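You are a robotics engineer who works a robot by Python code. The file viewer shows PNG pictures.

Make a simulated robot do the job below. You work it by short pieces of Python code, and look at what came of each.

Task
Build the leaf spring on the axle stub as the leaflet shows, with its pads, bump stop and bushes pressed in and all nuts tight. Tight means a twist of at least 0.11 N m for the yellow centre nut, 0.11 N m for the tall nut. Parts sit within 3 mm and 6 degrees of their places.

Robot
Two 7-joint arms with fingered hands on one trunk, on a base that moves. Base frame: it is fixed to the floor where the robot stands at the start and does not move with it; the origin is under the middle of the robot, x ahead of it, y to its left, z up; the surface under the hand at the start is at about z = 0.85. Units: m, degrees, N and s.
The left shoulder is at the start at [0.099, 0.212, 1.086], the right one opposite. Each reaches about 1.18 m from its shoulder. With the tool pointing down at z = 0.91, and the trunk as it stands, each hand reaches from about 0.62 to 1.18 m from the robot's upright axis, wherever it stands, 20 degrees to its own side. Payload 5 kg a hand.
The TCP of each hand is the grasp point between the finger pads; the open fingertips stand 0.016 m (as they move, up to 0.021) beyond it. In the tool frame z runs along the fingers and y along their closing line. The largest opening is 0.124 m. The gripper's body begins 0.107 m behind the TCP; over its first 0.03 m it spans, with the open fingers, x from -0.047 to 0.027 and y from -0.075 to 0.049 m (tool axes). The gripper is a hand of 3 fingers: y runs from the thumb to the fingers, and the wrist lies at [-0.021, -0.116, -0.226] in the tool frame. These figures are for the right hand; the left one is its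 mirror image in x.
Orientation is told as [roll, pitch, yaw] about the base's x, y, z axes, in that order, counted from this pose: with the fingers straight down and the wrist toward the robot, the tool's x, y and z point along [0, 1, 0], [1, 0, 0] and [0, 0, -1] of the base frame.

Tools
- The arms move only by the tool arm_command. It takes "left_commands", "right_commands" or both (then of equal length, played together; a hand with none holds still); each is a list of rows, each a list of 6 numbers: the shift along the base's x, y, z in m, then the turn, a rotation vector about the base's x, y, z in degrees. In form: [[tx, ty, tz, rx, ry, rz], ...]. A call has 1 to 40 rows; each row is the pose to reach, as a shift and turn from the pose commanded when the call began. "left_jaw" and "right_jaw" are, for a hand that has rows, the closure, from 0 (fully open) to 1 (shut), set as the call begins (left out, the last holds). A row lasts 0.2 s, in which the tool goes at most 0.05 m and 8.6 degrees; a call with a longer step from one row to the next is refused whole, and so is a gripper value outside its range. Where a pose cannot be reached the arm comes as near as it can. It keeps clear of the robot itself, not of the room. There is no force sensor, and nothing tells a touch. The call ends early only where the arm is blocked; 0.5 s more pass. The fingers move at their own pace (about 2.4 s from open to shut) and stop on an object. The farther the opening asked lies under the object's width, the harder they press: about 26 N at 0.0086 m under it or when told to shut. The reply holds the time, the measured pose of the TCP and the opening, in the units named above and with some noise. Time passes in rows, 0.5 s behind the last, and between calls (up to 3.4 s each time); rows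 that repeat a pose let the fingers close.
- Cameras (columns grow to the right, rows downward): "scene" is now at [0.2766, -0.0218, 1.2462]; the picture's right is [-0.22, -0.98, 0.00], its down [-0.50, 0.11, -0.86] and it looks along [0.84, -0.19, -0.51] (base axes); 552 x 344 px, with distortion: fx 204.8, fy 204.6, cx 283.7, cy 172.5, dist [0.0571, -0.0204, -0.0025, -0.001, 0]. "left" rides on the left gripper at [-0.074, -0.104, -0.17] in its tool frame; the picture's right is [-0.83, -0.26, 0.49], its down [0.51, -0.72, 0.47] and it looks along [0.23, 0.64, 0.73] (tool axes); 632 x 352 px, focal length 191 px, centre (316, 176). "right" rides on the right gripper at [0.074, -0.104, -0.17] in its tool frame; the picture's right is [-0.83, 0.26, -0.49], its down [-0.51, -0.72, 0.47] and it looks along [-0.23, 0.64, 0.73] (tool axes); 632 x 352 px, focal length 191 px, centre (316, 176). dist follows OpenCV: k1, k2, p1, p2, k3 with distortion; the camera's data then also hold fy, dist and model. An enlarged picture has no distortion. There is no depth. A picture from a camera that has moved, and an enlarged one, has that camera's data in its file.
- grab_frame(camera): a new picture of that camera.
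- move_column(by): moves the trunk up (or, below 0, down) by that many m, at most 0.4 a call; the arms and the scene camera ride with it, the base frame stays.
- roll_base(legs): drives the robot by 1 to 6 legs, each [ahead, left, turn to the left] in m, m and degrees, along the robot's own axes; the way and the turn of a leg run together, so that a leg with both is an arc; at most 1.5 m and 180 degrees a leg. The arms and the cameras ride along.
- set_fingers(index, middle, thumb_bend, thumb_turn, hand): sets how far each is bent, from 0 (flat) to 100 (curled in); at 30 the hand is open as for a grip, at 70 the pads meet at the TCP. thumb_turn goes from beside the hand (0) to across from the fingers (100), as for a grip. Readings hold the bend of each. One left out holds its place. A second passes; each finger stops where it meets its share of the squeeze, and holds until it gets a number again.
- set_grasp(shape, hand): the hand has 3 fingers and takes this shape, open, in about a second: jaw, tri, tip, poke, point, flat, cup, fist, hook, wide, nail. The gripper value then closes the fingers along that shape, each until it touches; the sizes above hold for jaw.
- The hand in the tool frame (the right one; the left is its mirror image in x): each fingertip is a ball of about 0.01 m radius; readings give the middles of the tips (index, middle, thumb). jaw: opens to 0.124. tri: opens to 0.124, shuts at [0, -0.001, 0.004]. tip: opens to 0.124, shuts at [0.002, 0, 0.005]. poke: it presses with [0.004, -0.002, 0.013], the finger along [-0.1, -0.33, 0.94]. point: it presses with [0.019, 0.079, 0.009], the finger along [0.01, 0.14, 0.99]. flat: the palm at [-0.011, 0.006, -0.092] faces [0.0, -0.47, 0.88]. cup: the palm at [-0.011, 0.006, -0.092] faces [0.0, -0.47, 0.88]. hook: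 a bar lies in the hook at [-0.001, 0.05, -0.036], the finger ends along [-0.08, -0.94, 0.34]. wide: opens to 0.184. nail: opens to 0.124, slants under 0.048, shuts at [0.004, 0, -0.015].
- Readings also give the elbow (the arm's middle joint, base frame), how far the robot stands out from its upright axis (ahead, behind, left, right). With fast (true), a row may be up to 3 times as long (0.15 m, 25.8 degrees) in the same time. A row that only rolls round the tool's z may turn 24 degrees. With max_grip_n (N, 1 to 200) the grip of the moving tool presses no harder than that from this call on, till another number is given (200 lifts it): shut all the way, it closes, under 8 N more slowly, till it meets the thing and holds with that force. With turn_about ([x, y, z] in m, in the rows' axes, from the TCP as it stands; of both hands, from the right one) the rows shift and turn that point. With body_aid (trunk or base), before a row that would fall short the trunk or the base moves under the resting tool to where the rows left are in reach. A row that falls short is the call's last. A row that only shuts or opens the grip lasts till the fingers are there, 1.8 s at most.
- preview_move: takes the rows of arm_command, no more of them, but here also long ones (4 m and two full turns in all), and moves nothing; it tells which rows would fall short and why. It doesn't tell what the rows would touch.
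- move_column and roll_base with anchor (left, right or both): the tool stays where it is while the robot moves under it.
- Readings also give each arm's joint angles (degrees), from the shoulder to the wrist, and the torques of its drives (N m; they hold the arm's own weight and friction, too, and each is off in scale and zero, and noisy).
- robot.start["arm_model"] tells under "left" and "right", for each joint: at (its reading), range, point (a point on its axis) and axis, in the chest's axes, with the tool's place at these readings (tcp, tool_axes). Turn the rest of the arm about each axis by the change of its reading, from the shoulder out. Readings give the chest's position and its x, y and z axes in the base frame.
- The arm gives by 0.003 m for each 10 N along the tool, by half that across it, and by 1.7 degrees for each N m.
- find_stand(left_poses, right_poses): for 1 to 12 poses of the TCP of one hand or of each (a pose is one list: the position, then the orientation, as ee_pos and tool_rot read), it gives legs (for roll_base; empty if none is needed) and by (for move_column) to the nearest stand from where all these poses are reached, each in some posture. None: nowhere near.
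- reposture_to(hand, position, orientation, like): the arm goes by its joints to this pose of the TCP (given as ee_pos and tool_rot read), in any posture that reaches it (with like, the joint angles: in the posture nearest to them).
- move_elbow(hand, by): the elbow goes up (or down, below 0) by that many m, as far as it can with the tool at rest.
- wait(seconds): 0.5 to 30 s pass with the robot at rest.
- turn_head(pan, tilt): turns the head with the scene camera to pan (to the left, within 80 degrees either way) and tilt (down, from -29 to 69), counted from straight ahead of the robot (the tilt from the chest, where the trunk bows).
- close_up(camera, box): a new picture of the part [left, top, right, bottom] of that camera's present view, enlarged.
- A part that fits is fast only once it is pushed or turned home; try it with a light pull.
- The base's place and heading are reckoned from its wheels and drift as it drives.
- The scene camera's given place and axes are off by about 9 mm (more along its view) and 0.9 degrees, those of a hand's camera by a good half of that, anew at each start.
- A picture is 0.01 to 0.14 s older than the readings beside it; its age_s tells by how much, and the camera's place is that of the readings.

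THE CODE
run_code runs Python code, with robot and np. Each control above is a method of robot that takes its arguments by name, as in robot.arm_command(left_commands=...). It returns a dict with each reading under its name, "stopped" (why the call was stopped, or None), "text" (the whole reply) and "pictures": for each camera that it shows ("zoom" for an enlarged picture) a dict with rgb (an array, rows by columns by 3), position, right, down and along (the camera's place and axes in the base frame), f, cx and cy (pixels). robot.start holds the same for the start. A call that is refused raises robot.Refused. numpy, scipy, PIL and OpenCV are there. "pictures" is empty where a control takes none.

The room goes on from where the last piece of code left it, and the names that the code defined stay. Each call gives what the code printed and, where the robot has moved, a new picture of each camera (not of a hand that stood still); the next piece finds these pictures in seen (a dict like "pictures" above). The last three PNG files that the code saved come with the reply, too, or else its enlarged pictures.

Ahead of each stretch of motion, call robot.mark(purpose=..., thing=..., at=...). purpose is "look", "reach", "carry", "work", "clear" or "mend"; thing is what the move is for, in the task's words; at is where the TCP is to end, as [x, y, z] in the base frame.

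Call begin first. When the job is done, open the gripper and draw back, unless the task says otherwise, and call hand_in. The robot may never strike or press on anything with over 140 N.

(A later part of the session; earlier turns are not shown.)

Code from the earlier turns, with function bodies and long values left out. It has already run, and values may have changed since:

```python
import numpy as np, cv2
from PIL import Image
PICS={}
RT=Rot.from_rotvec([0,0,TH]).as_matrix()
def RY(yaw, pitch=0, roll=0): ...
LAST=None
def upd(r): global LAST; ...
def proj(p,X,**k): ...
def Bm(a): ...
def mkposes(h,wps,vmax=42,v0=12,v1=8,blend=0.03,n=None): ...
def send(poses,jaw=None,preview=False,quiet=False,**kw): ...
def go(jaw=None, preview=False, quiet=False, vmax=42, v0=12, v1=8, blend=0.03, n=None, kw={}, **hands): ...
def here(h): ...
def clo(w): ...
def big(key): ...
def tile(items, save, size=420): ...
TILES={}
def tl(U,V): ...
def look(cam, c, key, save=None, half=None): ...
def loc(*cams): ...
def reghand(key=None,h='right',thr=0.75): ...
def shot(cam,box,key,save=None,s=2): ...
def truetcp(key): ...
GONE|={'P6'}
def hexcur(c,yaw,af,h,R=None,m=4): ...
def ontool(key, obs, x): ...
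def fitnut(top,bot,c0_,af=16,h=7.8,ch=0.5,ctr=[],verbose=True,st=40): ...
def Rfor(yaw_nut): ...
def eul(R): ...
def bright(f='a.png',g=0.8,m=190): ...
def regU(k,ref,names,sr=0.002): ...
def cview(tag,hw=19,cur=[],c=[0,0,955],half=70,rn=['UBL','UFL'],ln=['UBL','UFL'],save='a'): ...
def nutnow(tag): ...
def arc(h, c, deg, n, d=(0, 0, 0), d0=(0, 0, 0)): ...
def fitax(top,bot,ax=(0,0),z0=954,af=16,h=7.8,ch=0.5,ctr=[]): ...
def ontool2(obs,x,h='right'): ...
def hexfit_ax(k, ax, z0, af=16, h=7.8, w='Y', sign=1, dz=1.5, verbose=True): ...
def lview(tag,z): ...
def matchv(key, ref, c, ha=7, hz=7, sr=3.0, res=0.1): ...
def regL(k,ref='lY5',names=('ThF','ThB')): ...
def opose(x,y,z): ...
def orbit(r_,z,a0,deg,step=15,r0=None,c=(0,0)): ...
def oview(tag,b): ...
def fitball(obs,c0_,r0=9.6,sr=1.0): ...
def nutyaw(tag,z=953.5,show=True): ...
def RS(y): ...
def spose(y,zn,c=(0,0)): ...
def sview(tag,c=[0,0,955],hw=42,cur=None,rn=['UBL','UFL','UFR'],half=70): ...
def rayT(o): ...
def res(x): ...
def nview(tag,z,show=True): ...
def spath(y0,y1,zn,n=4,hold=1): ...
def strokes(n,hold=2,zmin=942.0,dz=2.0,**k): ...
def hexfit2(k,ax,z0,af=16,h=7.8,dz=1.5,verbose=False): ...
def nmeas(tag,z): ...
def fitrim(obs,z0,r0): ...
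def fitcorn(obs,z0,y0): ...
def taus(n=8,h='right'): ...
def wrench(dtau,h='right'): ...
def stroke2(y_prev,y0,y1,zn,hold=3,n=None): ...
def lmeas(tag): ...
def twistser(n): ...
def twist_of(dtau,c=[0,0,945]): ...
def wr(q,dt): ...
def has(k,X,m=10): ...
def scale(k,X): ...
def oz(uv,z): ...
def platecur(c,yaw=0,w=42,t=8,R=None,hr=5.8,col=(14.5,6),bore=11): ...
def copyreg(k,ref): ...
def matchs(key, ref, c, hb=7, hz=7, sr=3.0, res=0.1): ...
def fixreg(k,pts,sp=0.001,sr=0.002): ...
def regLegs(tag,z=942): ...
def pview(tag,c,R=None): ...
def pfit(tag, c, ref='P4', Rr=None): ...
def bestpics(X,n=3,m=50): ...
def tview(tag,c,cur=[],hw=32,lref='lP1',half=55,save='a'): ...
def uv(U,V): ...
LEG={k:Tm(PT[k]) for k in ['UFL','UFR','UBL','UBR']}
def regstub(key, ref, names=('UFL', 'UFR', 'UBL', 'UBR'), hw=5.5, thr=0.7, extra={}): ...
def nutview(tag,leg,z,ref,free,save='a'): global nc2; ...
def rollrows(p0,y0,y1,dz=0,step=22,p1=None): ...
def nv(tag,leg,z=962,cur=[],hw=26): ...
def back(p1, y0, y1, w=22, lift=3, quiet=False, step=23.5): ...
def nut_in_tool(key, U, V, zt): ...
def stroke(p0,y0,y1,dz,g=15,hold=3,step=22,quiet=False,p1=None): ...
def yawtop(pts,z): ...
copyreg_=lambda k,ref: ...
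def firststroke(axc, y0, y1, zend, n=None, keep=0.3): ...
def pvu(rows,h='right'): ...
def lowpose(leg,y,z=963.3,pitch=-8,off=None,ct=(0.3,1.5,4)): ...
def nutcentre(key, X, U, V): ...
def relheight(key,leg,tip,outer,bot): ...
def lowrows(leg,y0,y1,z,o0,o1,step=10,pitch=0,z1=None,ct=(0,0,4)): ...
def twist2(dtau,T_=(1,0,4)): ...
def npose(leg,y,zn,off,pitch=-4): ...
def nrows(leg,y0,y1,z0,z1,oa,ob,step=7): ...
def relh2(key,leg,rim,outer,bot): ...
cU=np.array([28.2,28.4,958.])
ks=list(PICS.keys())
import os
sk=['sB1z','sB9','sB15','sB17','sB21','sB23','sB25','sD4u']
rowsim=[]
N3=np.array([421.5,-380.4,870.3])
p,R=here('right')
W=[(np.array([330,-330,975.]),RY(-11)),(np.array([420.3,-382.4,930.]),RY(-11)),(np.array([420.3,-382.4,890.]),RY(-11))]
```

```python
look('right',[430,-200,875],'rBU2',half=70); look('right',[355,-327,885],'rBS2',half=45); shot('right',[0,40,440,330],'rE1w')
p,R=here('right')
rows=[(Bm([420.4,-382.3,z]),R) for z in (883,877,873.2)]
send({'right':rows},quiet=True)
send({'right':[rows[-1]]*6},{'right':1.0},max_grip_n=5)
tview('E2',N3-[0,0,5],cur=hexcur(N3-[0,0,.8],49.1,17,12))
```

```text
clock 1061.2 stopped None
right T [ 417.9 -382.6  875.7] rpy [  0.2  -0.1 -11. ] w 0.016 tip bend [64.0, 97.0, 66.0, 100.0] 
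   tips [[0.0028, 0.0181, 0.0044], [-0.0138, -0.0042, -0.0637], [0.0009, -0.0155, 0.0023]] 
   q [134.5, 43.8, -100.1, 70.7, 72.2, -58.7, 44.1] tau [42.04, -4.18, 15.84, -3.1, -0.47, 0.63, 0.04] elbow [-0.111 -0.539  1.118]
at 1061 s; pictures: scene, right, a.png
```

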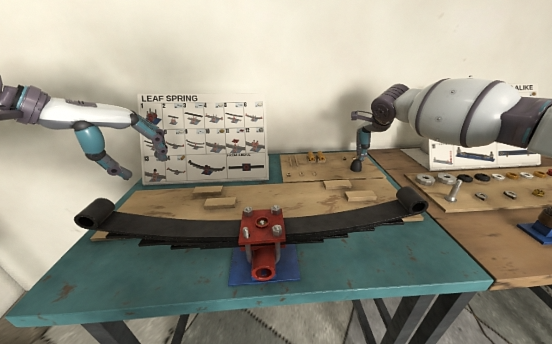

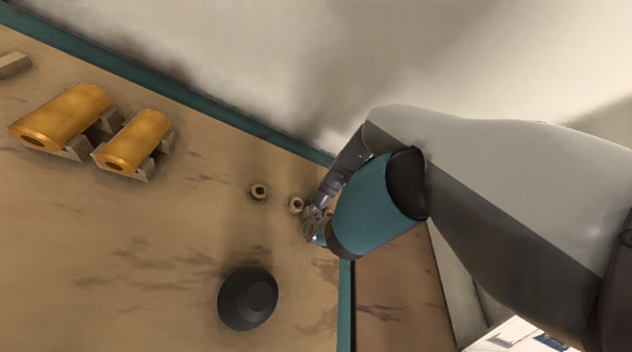

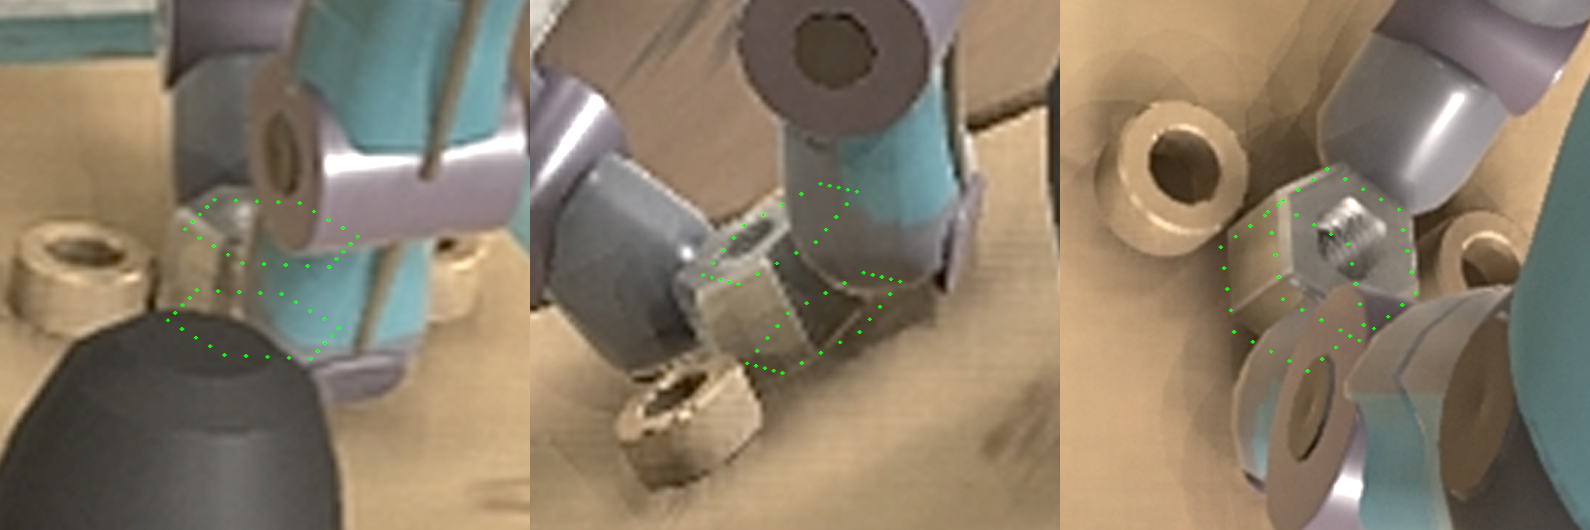

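```python
c=N3-[0,0,4]
look('right',c,'rE2z',half=24); look('left',c,'lE2z',half=10); copyreg('lE2z','lP1'); reghand()
print(LAST['right_ee_pos'], PICS['rE2z']['tips']*1000)
tile([('rE2z',c,22,[]),('lE2z',c,22,[])],'a',size=780); bright('a.png')
```

```text
hand reg 2 pts, res 2.1 true TCP [ 420.6 -381.6  875.7] read [ 419.2 -382.7  876. ] cmd [ 420.4 -382.3  873.2]
[0.9005, -0.5123, 0.8757] [[  2.8  18.1   4.4]
 [-13.8  -4.2 -63.7]
 [  0.9 -15.5   2.3]]
at 1061 s; pictures: a.png
```

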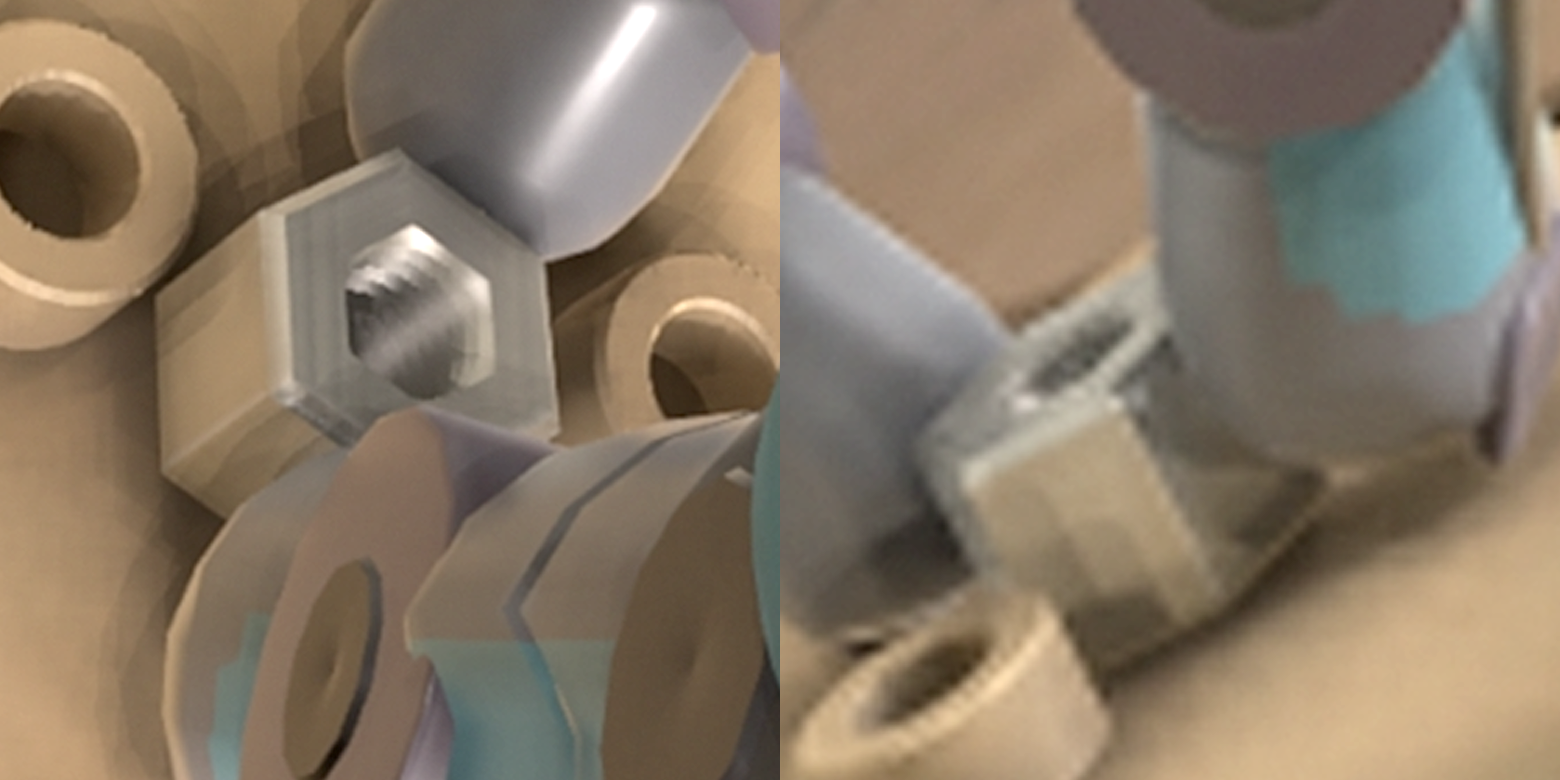

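```python
top=[tl(261,213),tl(398,149),tl(548,258),tl(558,436),tl(277,393),tl(968,484),tl(1116,402),tl(918,444)]
bot=[tl(156,292),tl(162,470),tl(1222,595),tl(1326,484)]
cN,yN,RN=fitnut(top,bot,N3,af=17,h=13,ch=0.4,st=100)
t,R=PICS['rE2z']['tcp']; tt=truetcp('rE2z'); print('in tool',((cN-tt)@(RT.T@R)).round(1))
tile([('rE2z',c,22,hexcur(cN,yN,17,13,RN)),('lE2z',c,22,hexcur(cN,yN,17,13,RN))],'a',size=780); bright('a.png')
```

```text
nut [ 424.3 -379.   870.4] yaw 37.7 tilt about a,b [-0.5  2.7] rms 0.84
in tool [3.2 3.1 5.4]
at 1061 s; pictures: a.png
```

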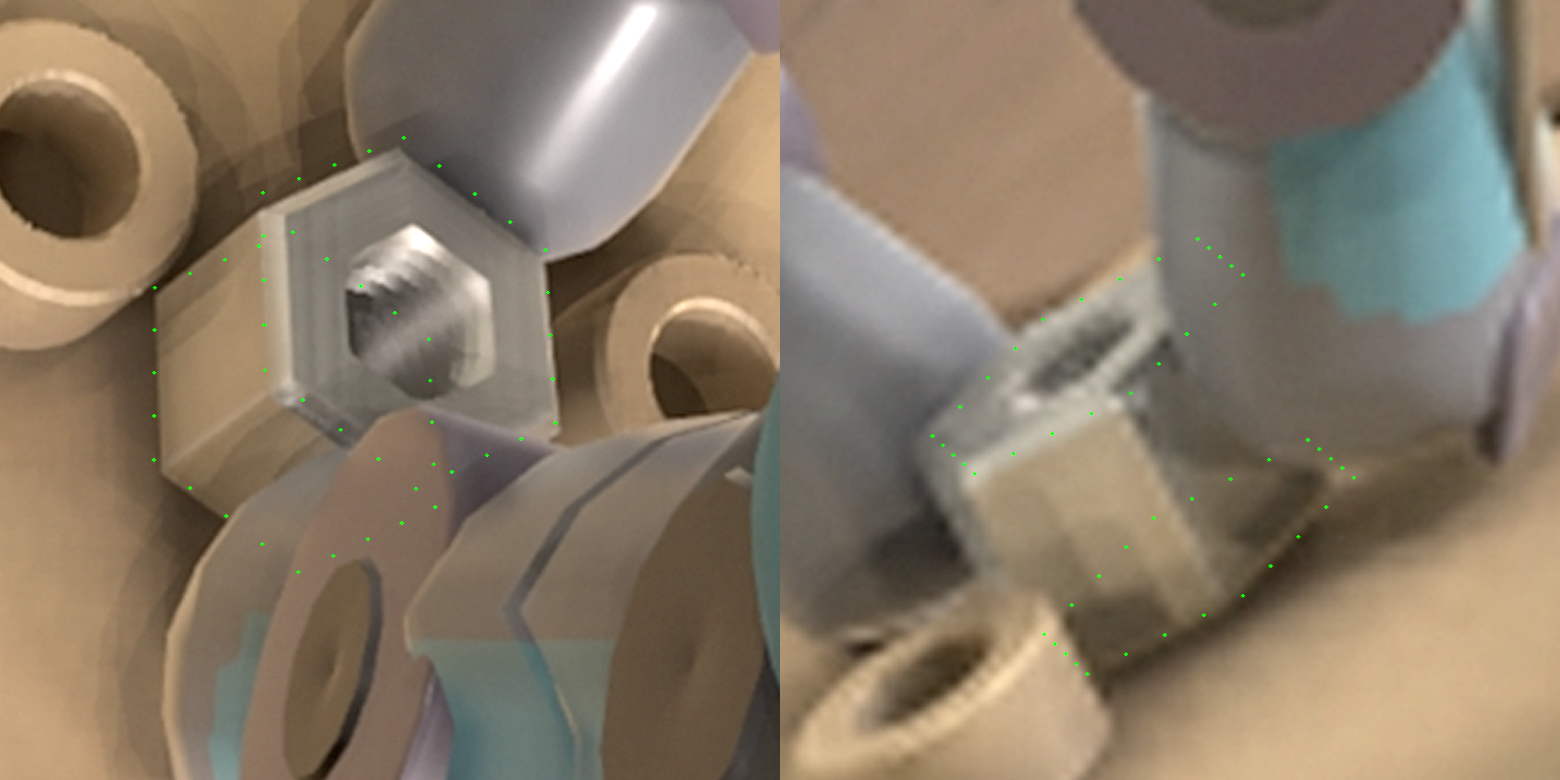

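```python
robot.mark(purpose='mend',thing='tall nut',at=list(Bm([420.7,-380.2,871.3])))
p,R=here('right')
q=np.array([420.7,-380.2,871.3])
send({'right':[(Bm(p),R),(Bm(p),R),(Bm((p+q)/2),RY(-18)),(Bm(q),RY(-25))]},{'right':clo(25)},quiet=True)
send({'right':[(Bm(q),RY(-25))]*5},{'right':1.0},max_grip_n=5)
c=np.array([424,-379,866.])
look('right',c,'rE3z',half=24); look('left',c,'lE3z',half=10); copyreg('lE3z','lP1'); reghand()
tile([('rE3z',c,22,[]),('lE3z',c,22,[])],'a',size=780); bright('a.png')
```

```text
clock 1065.0 stopped None
right T [ 420.6 -381.1  875.8] rpy [  0.4  -0.2 -25.1] w 0.0143 tip bend [65.0, 97.0, 66.0, 100.0] 
   tips [[0.0024, 0.0172, 0.0055], [-0.0128, -0.0049, -0.0638], [0.0005, -0.0175, 0.0021]] 
   q [135.2, 41.6, -102.0, 71.0, 66.0, -65.1, 61.5] tau [40.25, -2.51, 13.61, -1.58, -0.4, 0.42, 0.12] elbow [-0.102 -0.525  1.125]
hand reg 2 pts, res 0.6 true TCP [ 421.5 -378.7  874.8] read [ 419.7 -379.7  875.1] cmd [ 420.7 -380.2  871.3]
at 1065 s; pictures: scene, right, a.png
```

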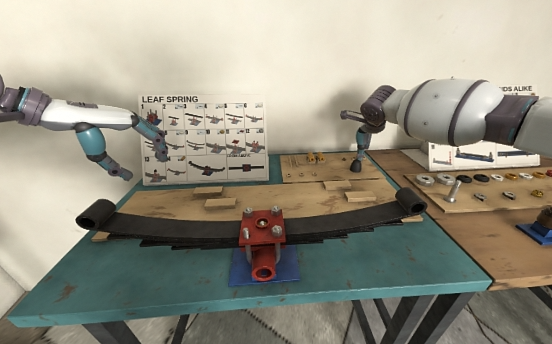

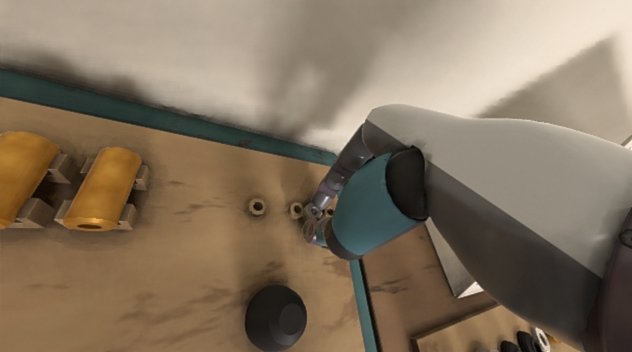

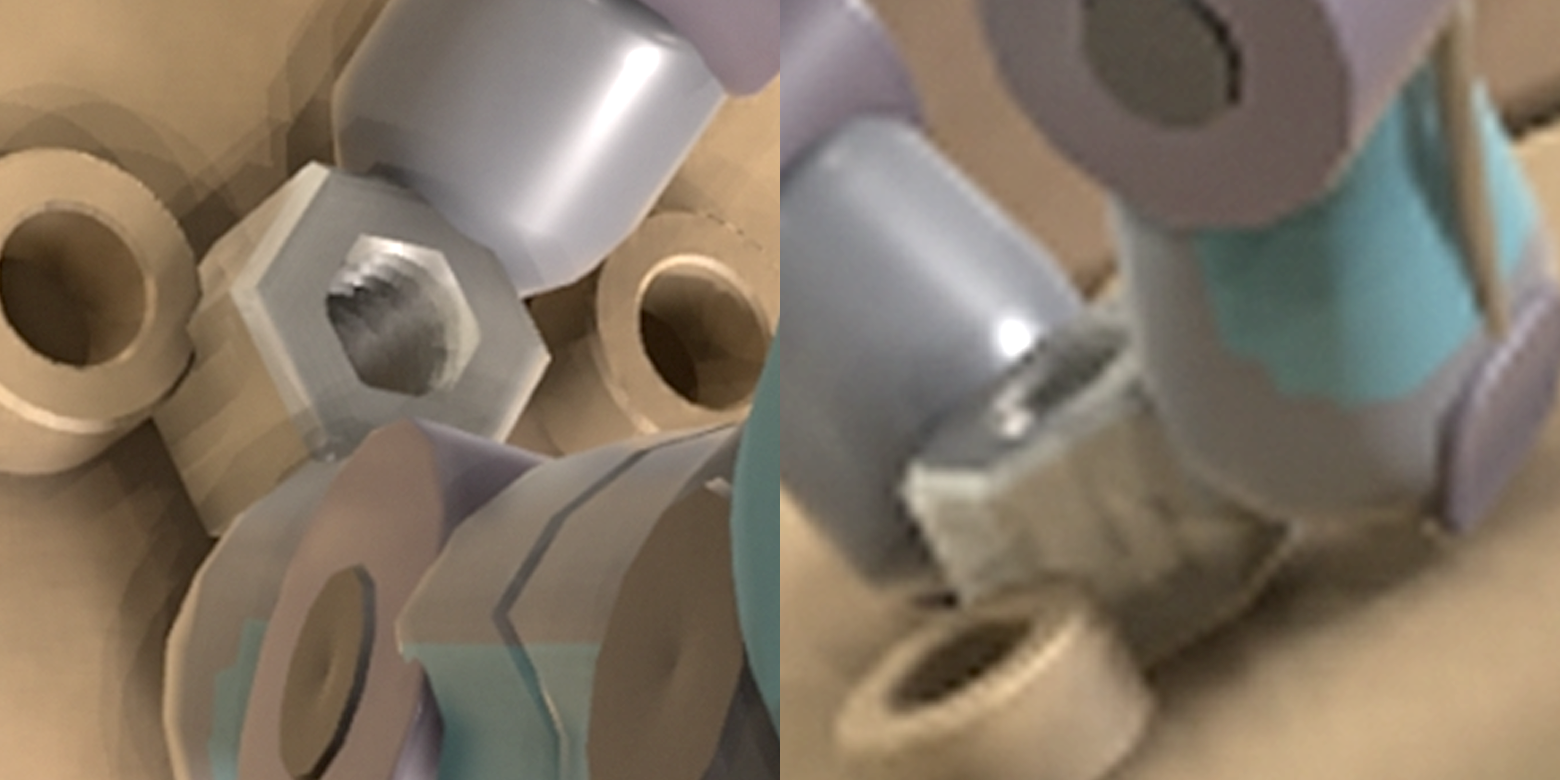

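```python
robot.mark(purpose='carry',thing='tall nut',at=list(Bm([-32.5,28.7,985])))
p,R=here('right')
send({'right':[(Bm([p[0],p[1],z]),R) for z in (876,883,891,899)]})
c=np.array([424,-379,891.])
look('right',c,'rE4z',half=24); look('left',c,'lE4z',half=10); copyreg('lE4z','lP1'); look('scene',c,'sE4z',half=10); reghand()
tile([('rE4z',c,22,[]),('lE4z',c,22,[]),('sE4z',c,22,[])],'a',size=530); bright('a.png')
```

```text
clock 1066.2 stopped None
right T [ 419.2 -378.9  900.2] rpy [  0.2   0.  -25.2] w 0.0153 tip bend [64.0, 98.0, 66.0, 100.0] 
   tips [[0.0029, 0.018, 0.0053], [-0.012, -0.0036, -0.065], [0.0015, -0.0163, 0.003]] 
   q [136.3, 41.4, -100.7, 70.6, 67.1, -67.2, 59.8] tau [44.06, -4.58, 15.36, -3.21, -0.75, 0.52, 0.12] elbow [-0.101 -0.522  1.135]
hand reg 2 pts, res 0.4 true TCP [ 421.9 -378.3  899.4] read [ 420.3 -378.7  899. ] cmd [ 420.7 -380.2  899. ]
at 1066 s; pictures: scene, right, a.png
```

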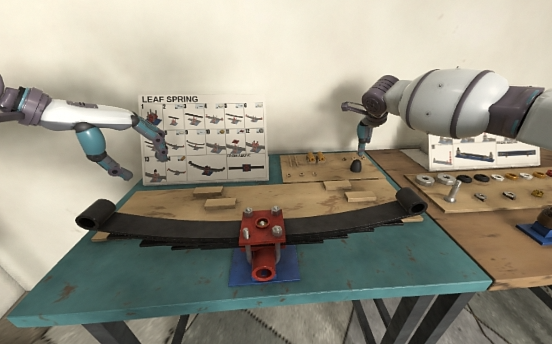

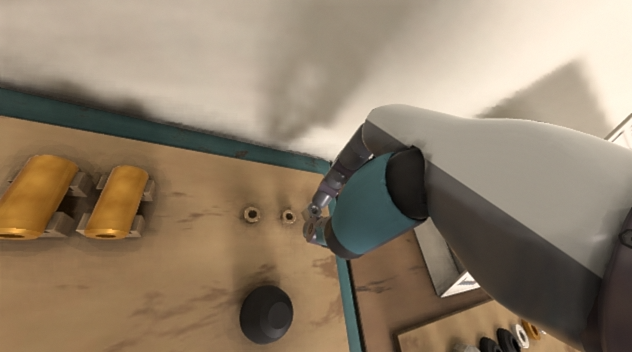

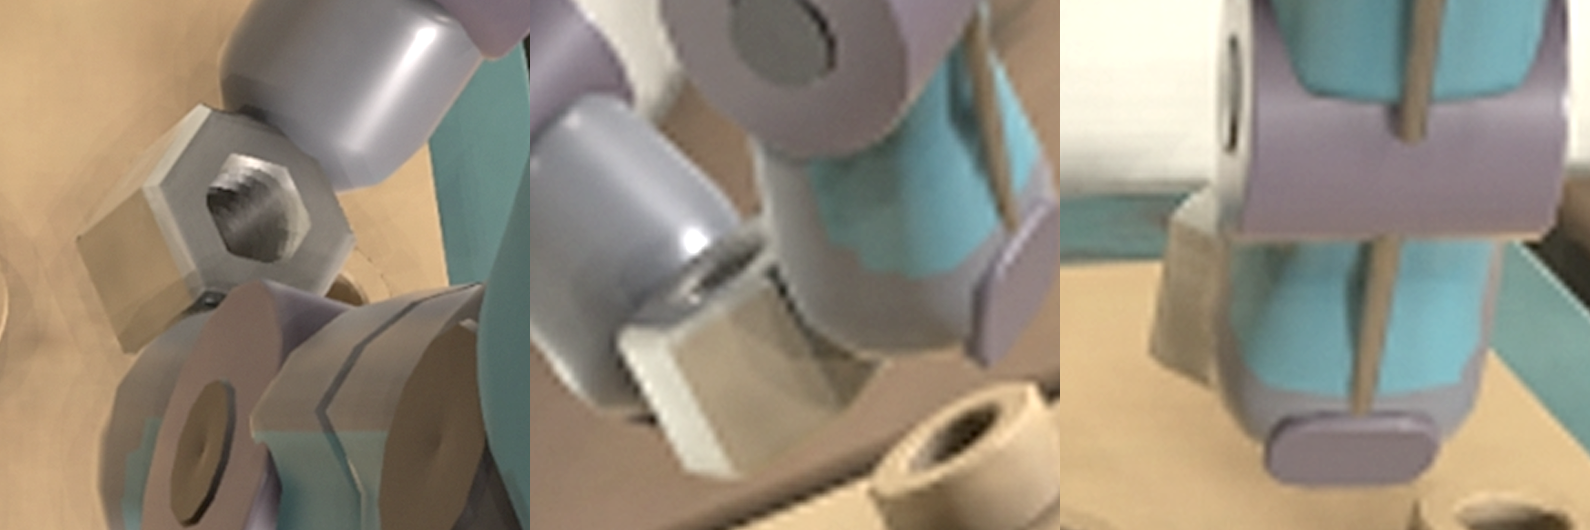

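```python
GONE.add('N3')
top=[tl(203,103),tl(143,186),tl(356,240),tl(619,328),tl(656,346),tl(766,277)]
bot=[tl(77,240),tl(122,352),tl(686,470),tl(735,478),tl(884,368)]
cN,yN,RN=fitnut(top,bot,[424,-378,895],af=17,h=13,ch=0.4,st=100)
t,R=PICS['rE4z']['tcp']; tt=truetcp('rE4z'); print('in tool',((cN-tt)@(RT.T@R)).round(1),'axis in tool',(RN[:,2]@(RT.T@R)).round(3))
W=[(np.array([415,-372,945.]),RY(-20)),(np.array([300,-260,1005.]),RY(45)),(np.array([120,-80,1015.]),RY(130)),(np.array([-20,20,1008.]),RY(190)),(np.array([-30.5,29.5,988.]),RY(200))]
rows=mkposes('right',[(Bm(p),R) for p,R in W],42,12,8,0.03); print(len(rows)); ok=pvu(rows)
tile([('rE4z',c,22,hexcur(cN,yN,17,13,RN)),('lE4z',c,22,hexcur(cN,yN,17,13,RN)),('sE4z',c,22,hexcur(cN,yN,17,13,RN))],'a',size=530); bright('a.png')
```

```text
nut [ 428.  -376.5  893.7] yaw 49.9 tilt about a,b [ 2.1 -0.1] rms 1.0
in tool [4.2 4.8 5.7] axis in tool [-0.031  0.014 -0.999]
34
34 every row is in reach
at 1066 s; pictures: scene, a.png
```

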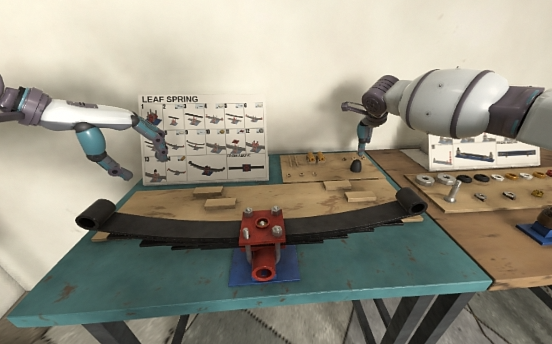

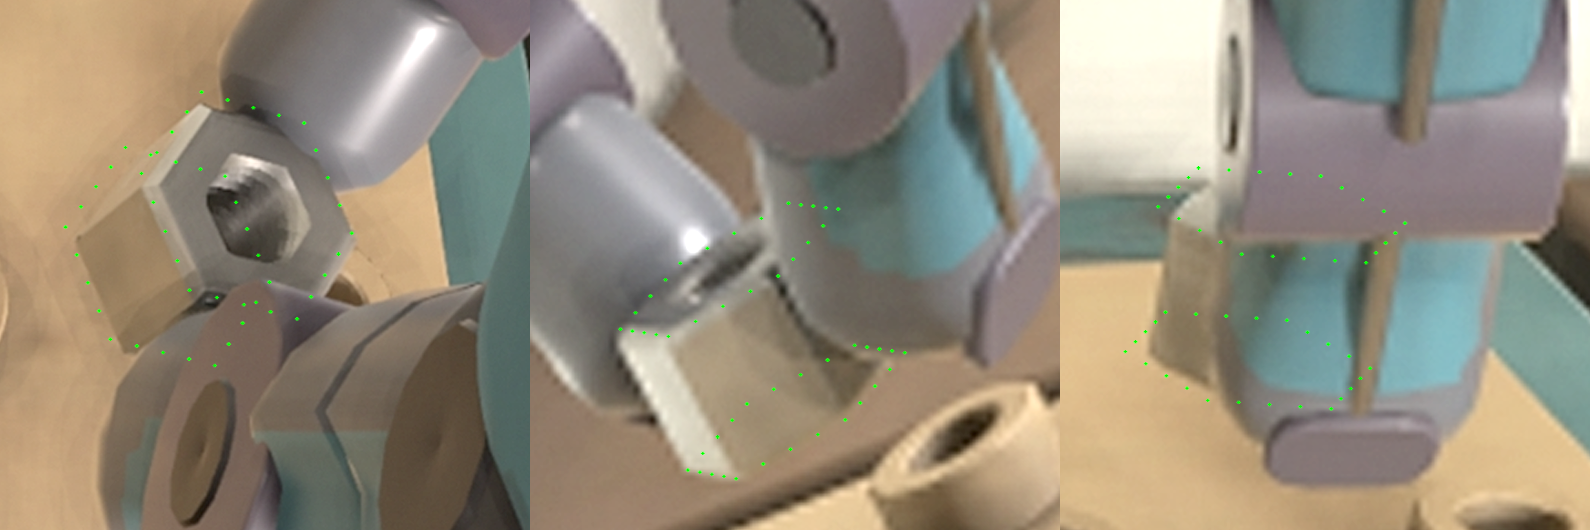

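```python
W=[(np.array([415,-372,945.]),RY(-20)),(np.array([300,-260,1005.]),RY(45)),(np.array([120,-80,1015.]),RY(130)),(np.array([-22,27,1008.]),RY(190)),(np.array([-30.9,33.6,988.5]),RY(200))]
rows=mkposes('right',[(Bm(p),R) for p,R in W],42,12,8,0.03)
send({'right':rows})
look('right',[0,0,955],'rF1w',half=70); regstub('rF1w','rB4w')
c=np.array([-28.1,28.2,974.]); look('right',c,'rF1z',half=24); look('left',c,'lF1z',half=18); copyreg('lF1z','lP8'); look('scene',c,'sF1z',half=14); loc('scene')
tile([('rF1z',c,22,[]),('lF1z',c,22,[]),('sF1z',c,22,[])],'a',size=530); bright('a.png')
```

```text
clock 1073.5 stopped None
right T [-30.8  32.6 990. ] rpy [   0.     0.1 -159.9] w 0.0118 tip bend [63.0, 97.0, 67.0, 100.0] 
   tips [[0.0022, 0.0179, 0.0068], [-0.0116, -0.0034, -0.0635], [0.0001, -0.0161, 0.004]] 
   q [138.6, 16.7, -87.4, 99.3, 136.8, -109.4, -110.0] tau [37.33, 1.12, 14.92, -3.73, 0.76, -0.78, 0.23] elbow [-0.016 -0.34   1.176]
regstub 0 res [] true TCP [-26.   30.4 988.8] cmd [-30.9  33.6 988.5]
autoreg [('scene', 29)]
at 1073 s; pictures: scene, right, a.png
```

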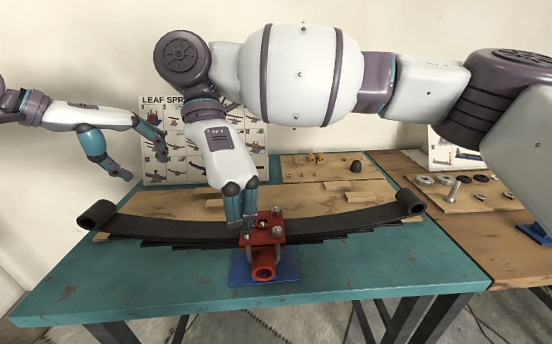

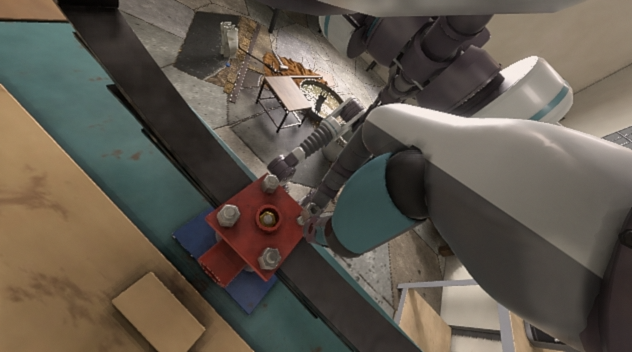

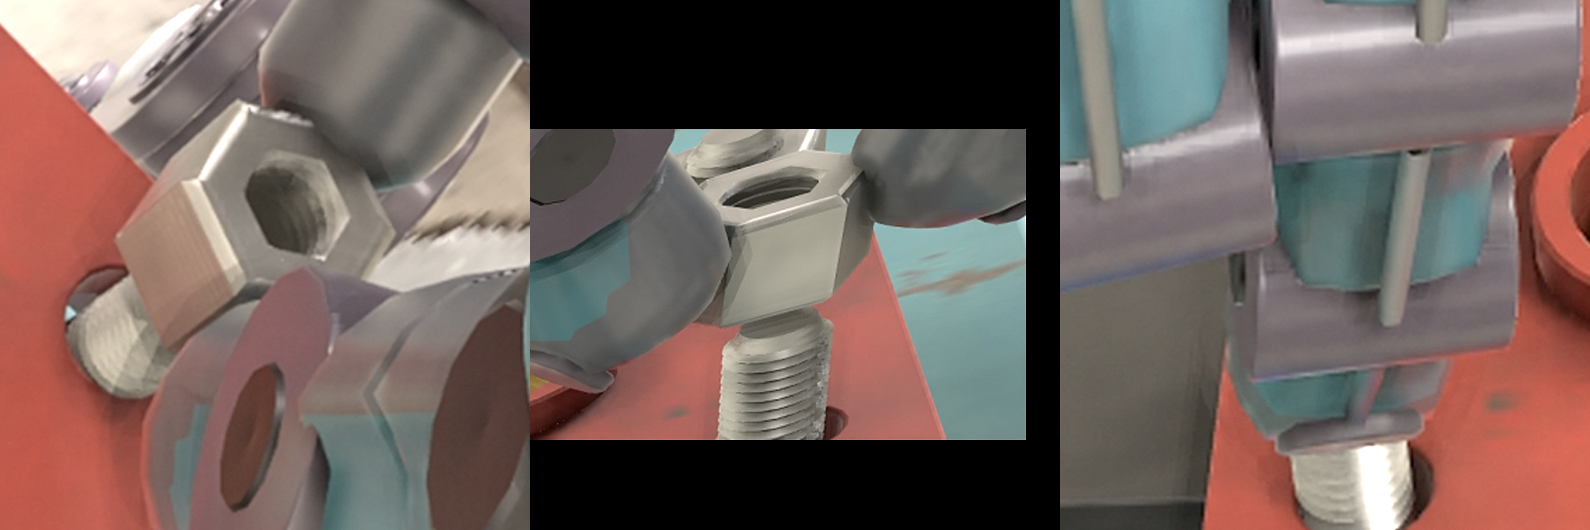

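```python
tile([('rF1w',LEG['UFR'],12,[Bm(LEG['UFR'])]),('rF1w',LEG['UBR'],12,[Bm(LEG['UBR'])]),('rF1w',LEG['UBL'],12,[Bm(LEG['UBL'])]),('rF1w',np.array([0,0,952.1]),12,[Bm([0,0,952.1])])],'b',size=400); TB=dict(TILES)
look('left',c,'lF1z',half=26); copyreg('lF1z','lP8')
tile([('rF1z',c,20,[]),('lF1z',c,20,[Bm(LEG['UFL'])])],'a',size=780); bright('a.png')
```

```text
at 1073 s; pictures: b.png, a.png
```

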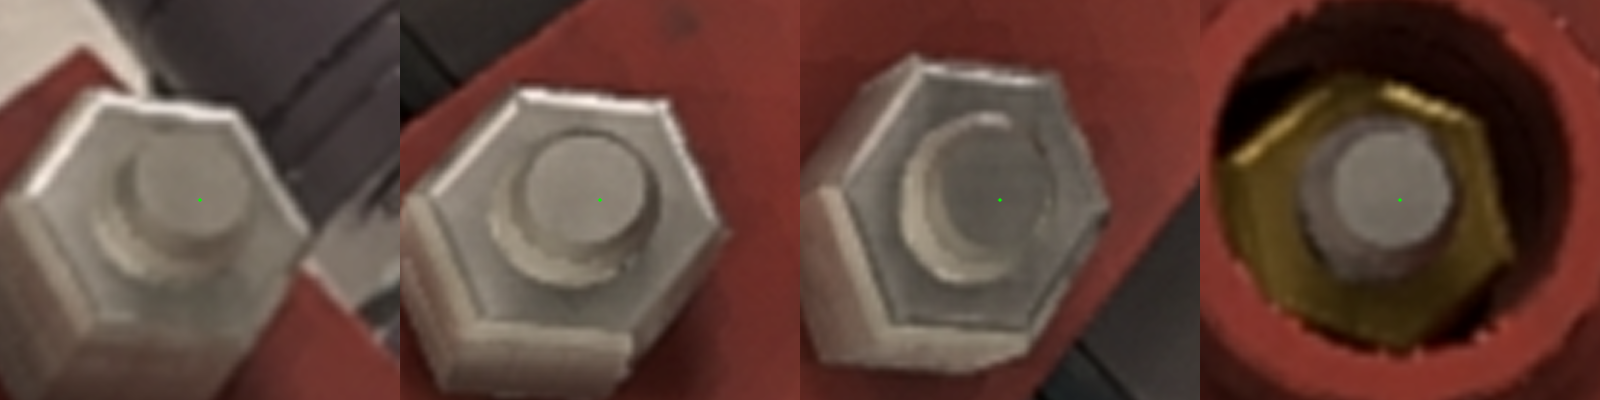

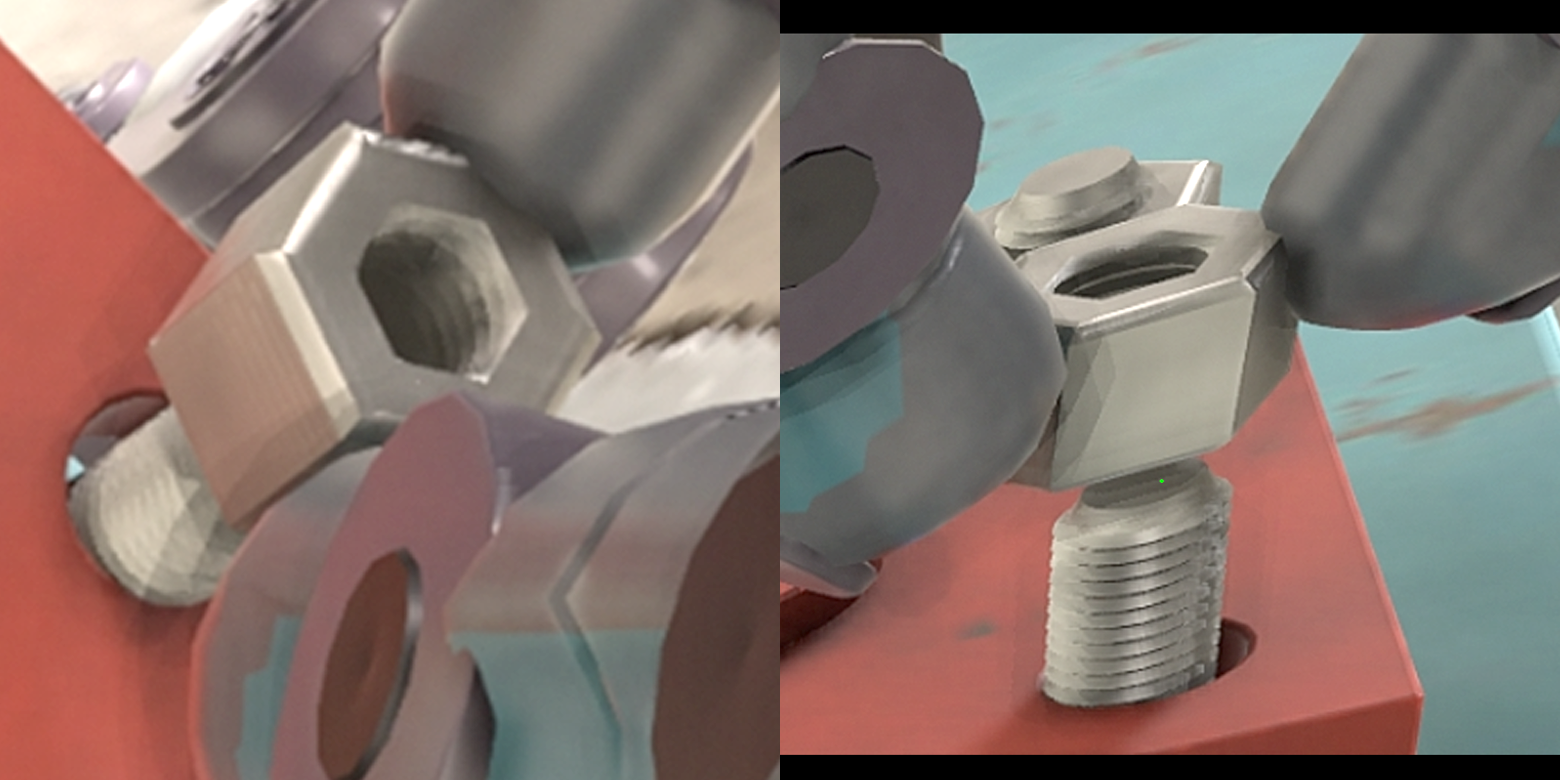

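```python
top=[tl(347,122),tl(256,256),tl(344,438),tl(603,340),tl(1070,339),tl(1254,291),tl(1282,236)]
bot=[tl(148,346),tl(231,526),tl(1053,490),tl(1232,441),tl(1289,374)]
lp=[(LEG['UFL'],np.array(tl(1146,484)[1:])),(LEG['UFR'],np.array(tl(1078,172)[1:]))]
TA=dict(TILES); TILES.update(TB)
rp=[(LEG['UFR'],np.array(tl(192,184)[1:])),(LEG['UBR'],np.array(tl(585,188)[1:])),(LEG['UBL'],np.array(tl(995,190)[1:])),(np.array([0,0,952.1]),np.array(tl(1392,188)[1:]))]
fixreg('rF1w',rp,sp=0.002,sr=0.002); print('true TCP',truetcp('rF1w').round(1),[round(float(np.linalg.norm(proj('rF1w',Bm(X))-u)),1) for X,u in rp])
fixreg('lF1z',lp,sp=0.001,sr=0.002); print([round(float(np.linalg.norm(proj('lF1z',Bm(X))-u)),1) for X,u in lp])
cN,yN,RN=fitnut(top,bot,[-28,28,982],af=17,h=13,ch=0.8,st=100)
t,R=PICS['rF1z']['tcp']; tt=truetcp('rF1z'); print('in tool',((cN-tt)@(RT.T@R)).round(1),'bottom centre',(cN-13*RN[:,2]).round(1))
tile([('rF1z',c,20,hexcur(cN,yN,17,13,RN)),('lF1z',c,20,hexcur(cN,yN,17,13,RN))],'a',size=780); bright('a.png')
```

```text
true TCP [-26.4  31.4 987.4] [0.5, 0.9, 0.8, 0.3]
[0.3, 0.3]
nut [-26.6  26.1 984. ] yaw 36.0 tilt about a,b [ 2.4 -2.2] rms 0.49
in tool [4.9 2.  3.4] bottom centre [-26.1  26.6 971. ]
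at 1073 s; pictures: a.png
```

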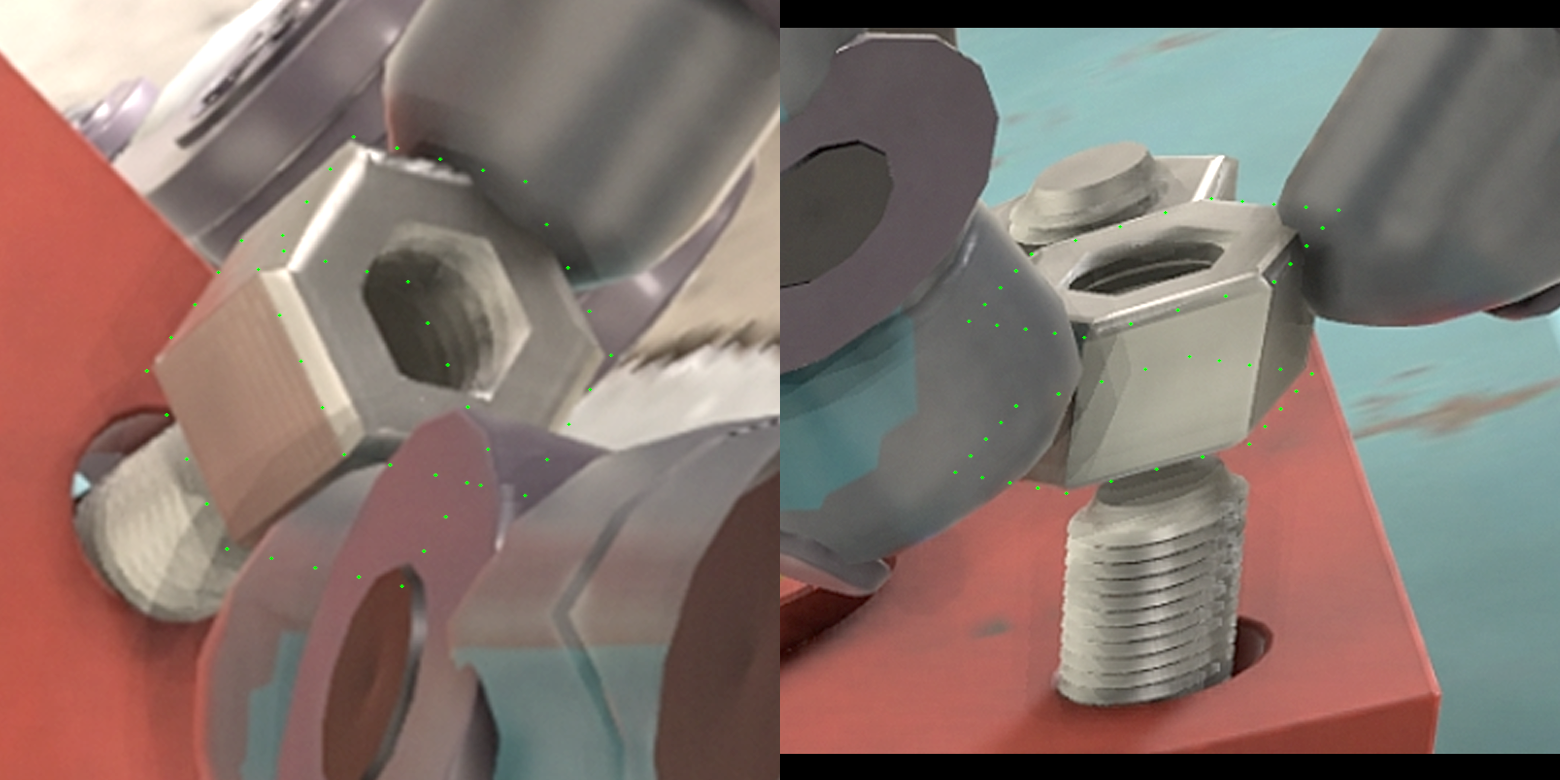

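```python
p,R=here('right'); q=p+[-2.0,1.6,0]
send({'right':[(Bm(q+[0,0,-1.5]),R),(Bm(q+[0,0,-4.5]),R),(Bm(q+[0,0,-7]),R),(Bm(q+[0.2,0.2,-9.5]),R)]})
nv('F2',LEG['UFL'],z=968,hw=22)
```

```text
clock 1074.6 stopped None
right T [-32.9  37.1 980.1] rpy [   0.    0. -160.] w 0.0117 tip bend [65.0, 97.0, 66.0, 100.0] 
   tips [[0.001, 0.0155, 0.0048], [-0.0116, -0.0034, -0.0635], [0.0, -0.014, 0.0032]] 
   q [137.8, 16.3, -87.6, 99.6, 136.1, -108.7, -109.7] tau [38.91, 0.52, 15.19, -3.95, 0.88, -0.87, 0.21] elbow [-0.015 -0.334  1.171]
autoreg [('scene', 28)]
at 1075 s; pictures: scene, right, a.png
```

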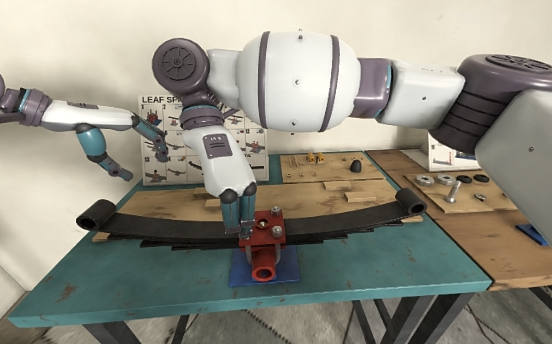

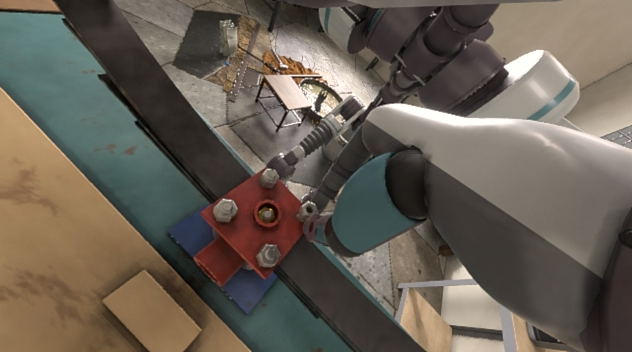

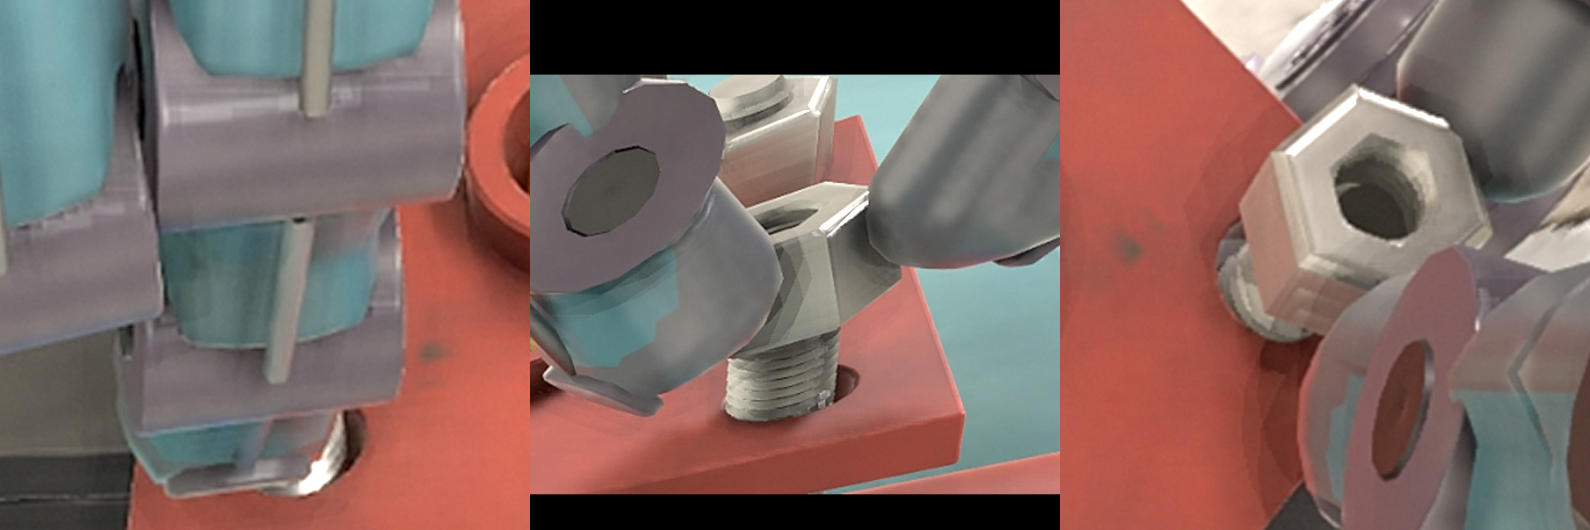

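```python
look('right',[0,0,955],'rF2w',half=70); regstub('rF2w','rF1w',names=('UFR','UBL','UBR'))
c=np.array([-28.1,28.2,964.]); look('right',c,'rF2z',half=24); look('left',c,'lF2z',half=26); copyreg('lF2z','lF1z')
tile([('rF2z',c,20,[]),('lF2z',c,20,[])],'a',size=780); bright('a.png')
```

```text
regstub 4 res [0.3, 0.2, 0.2, 0.1] true TCP [-27.9  35.2 977.6] cmd [-32.7  35.4 979. ]
at 1075 s; pictures: a.png
```

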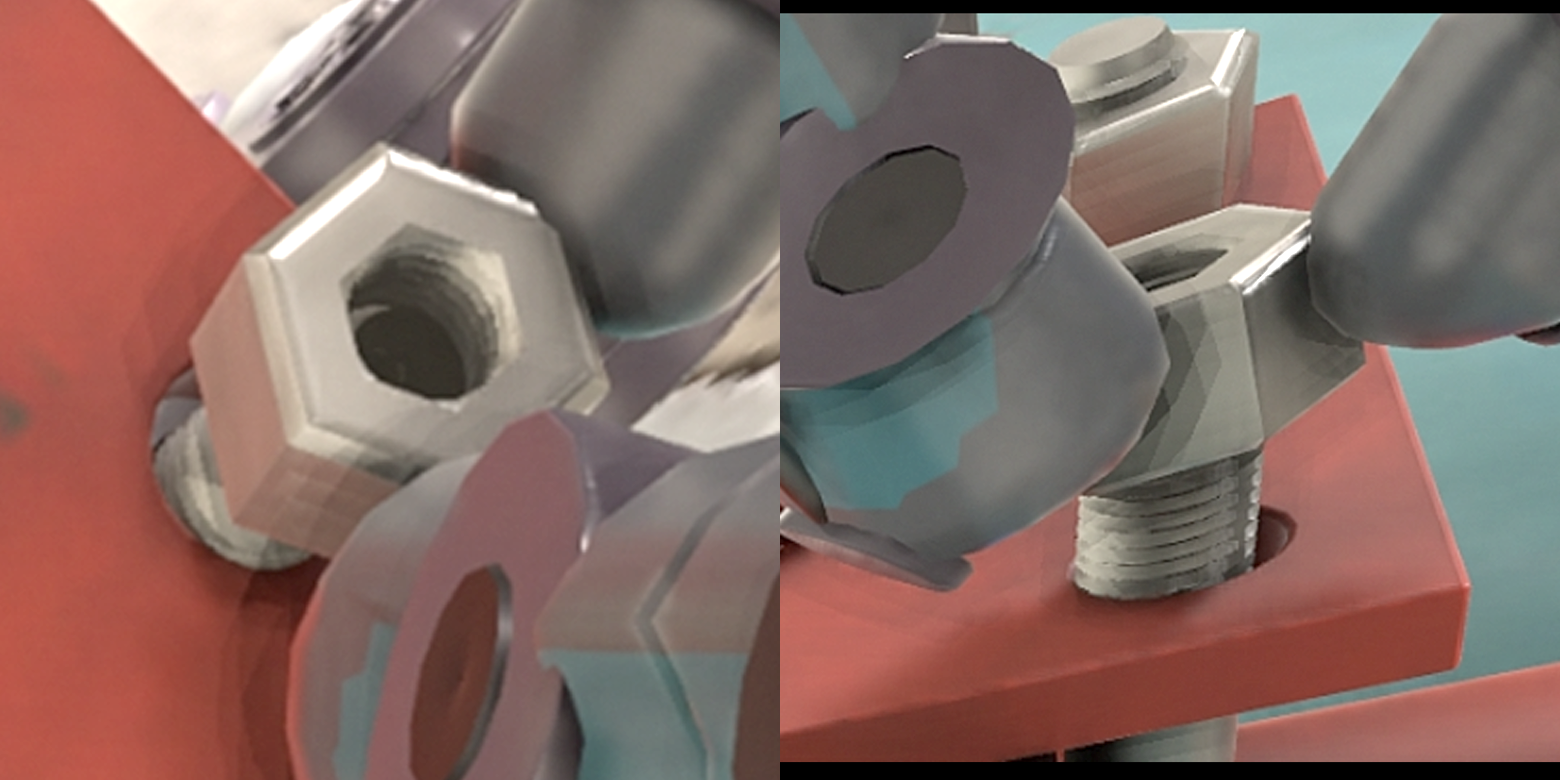

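```python
top=[tl(382,141),tl(243,255),tl(288,446),tl(610,382),tl(556,222),tl(1243,299),tl(1240,205)]
bot=[tl(190,343),tl(233,522),tl(1264,442),tl(1364,366)]
cN,yN,RN=fitnut(top,bot,[-28,28,975],af=17,h=13,ch=0.8,st=100)
t,R=PICS['rF2z']['tcp']; tt=truetcp('rF2z'); print('in tool',((cN-tt)@(RT.T@R)).round(1),'bottom centre',(cN-13*RN[:,2]).round(1))
tile([('rF2z',c,20,hexcur(cN,yN,17,13,RN)),('lF2z',c,20,hexcur(cN,yN,17,13,RN))],'a',size=780); bright('a.png')
```

```text
nut [-26.6  26.3 973. ] yaw 25.2 tilt about a,b [7.2 8.9] rms 0.38
in tool [8.9 1.9 4.6] bottom centre [-28.7  27.9 960.3]
at 1075 s; pictures: a.png
```

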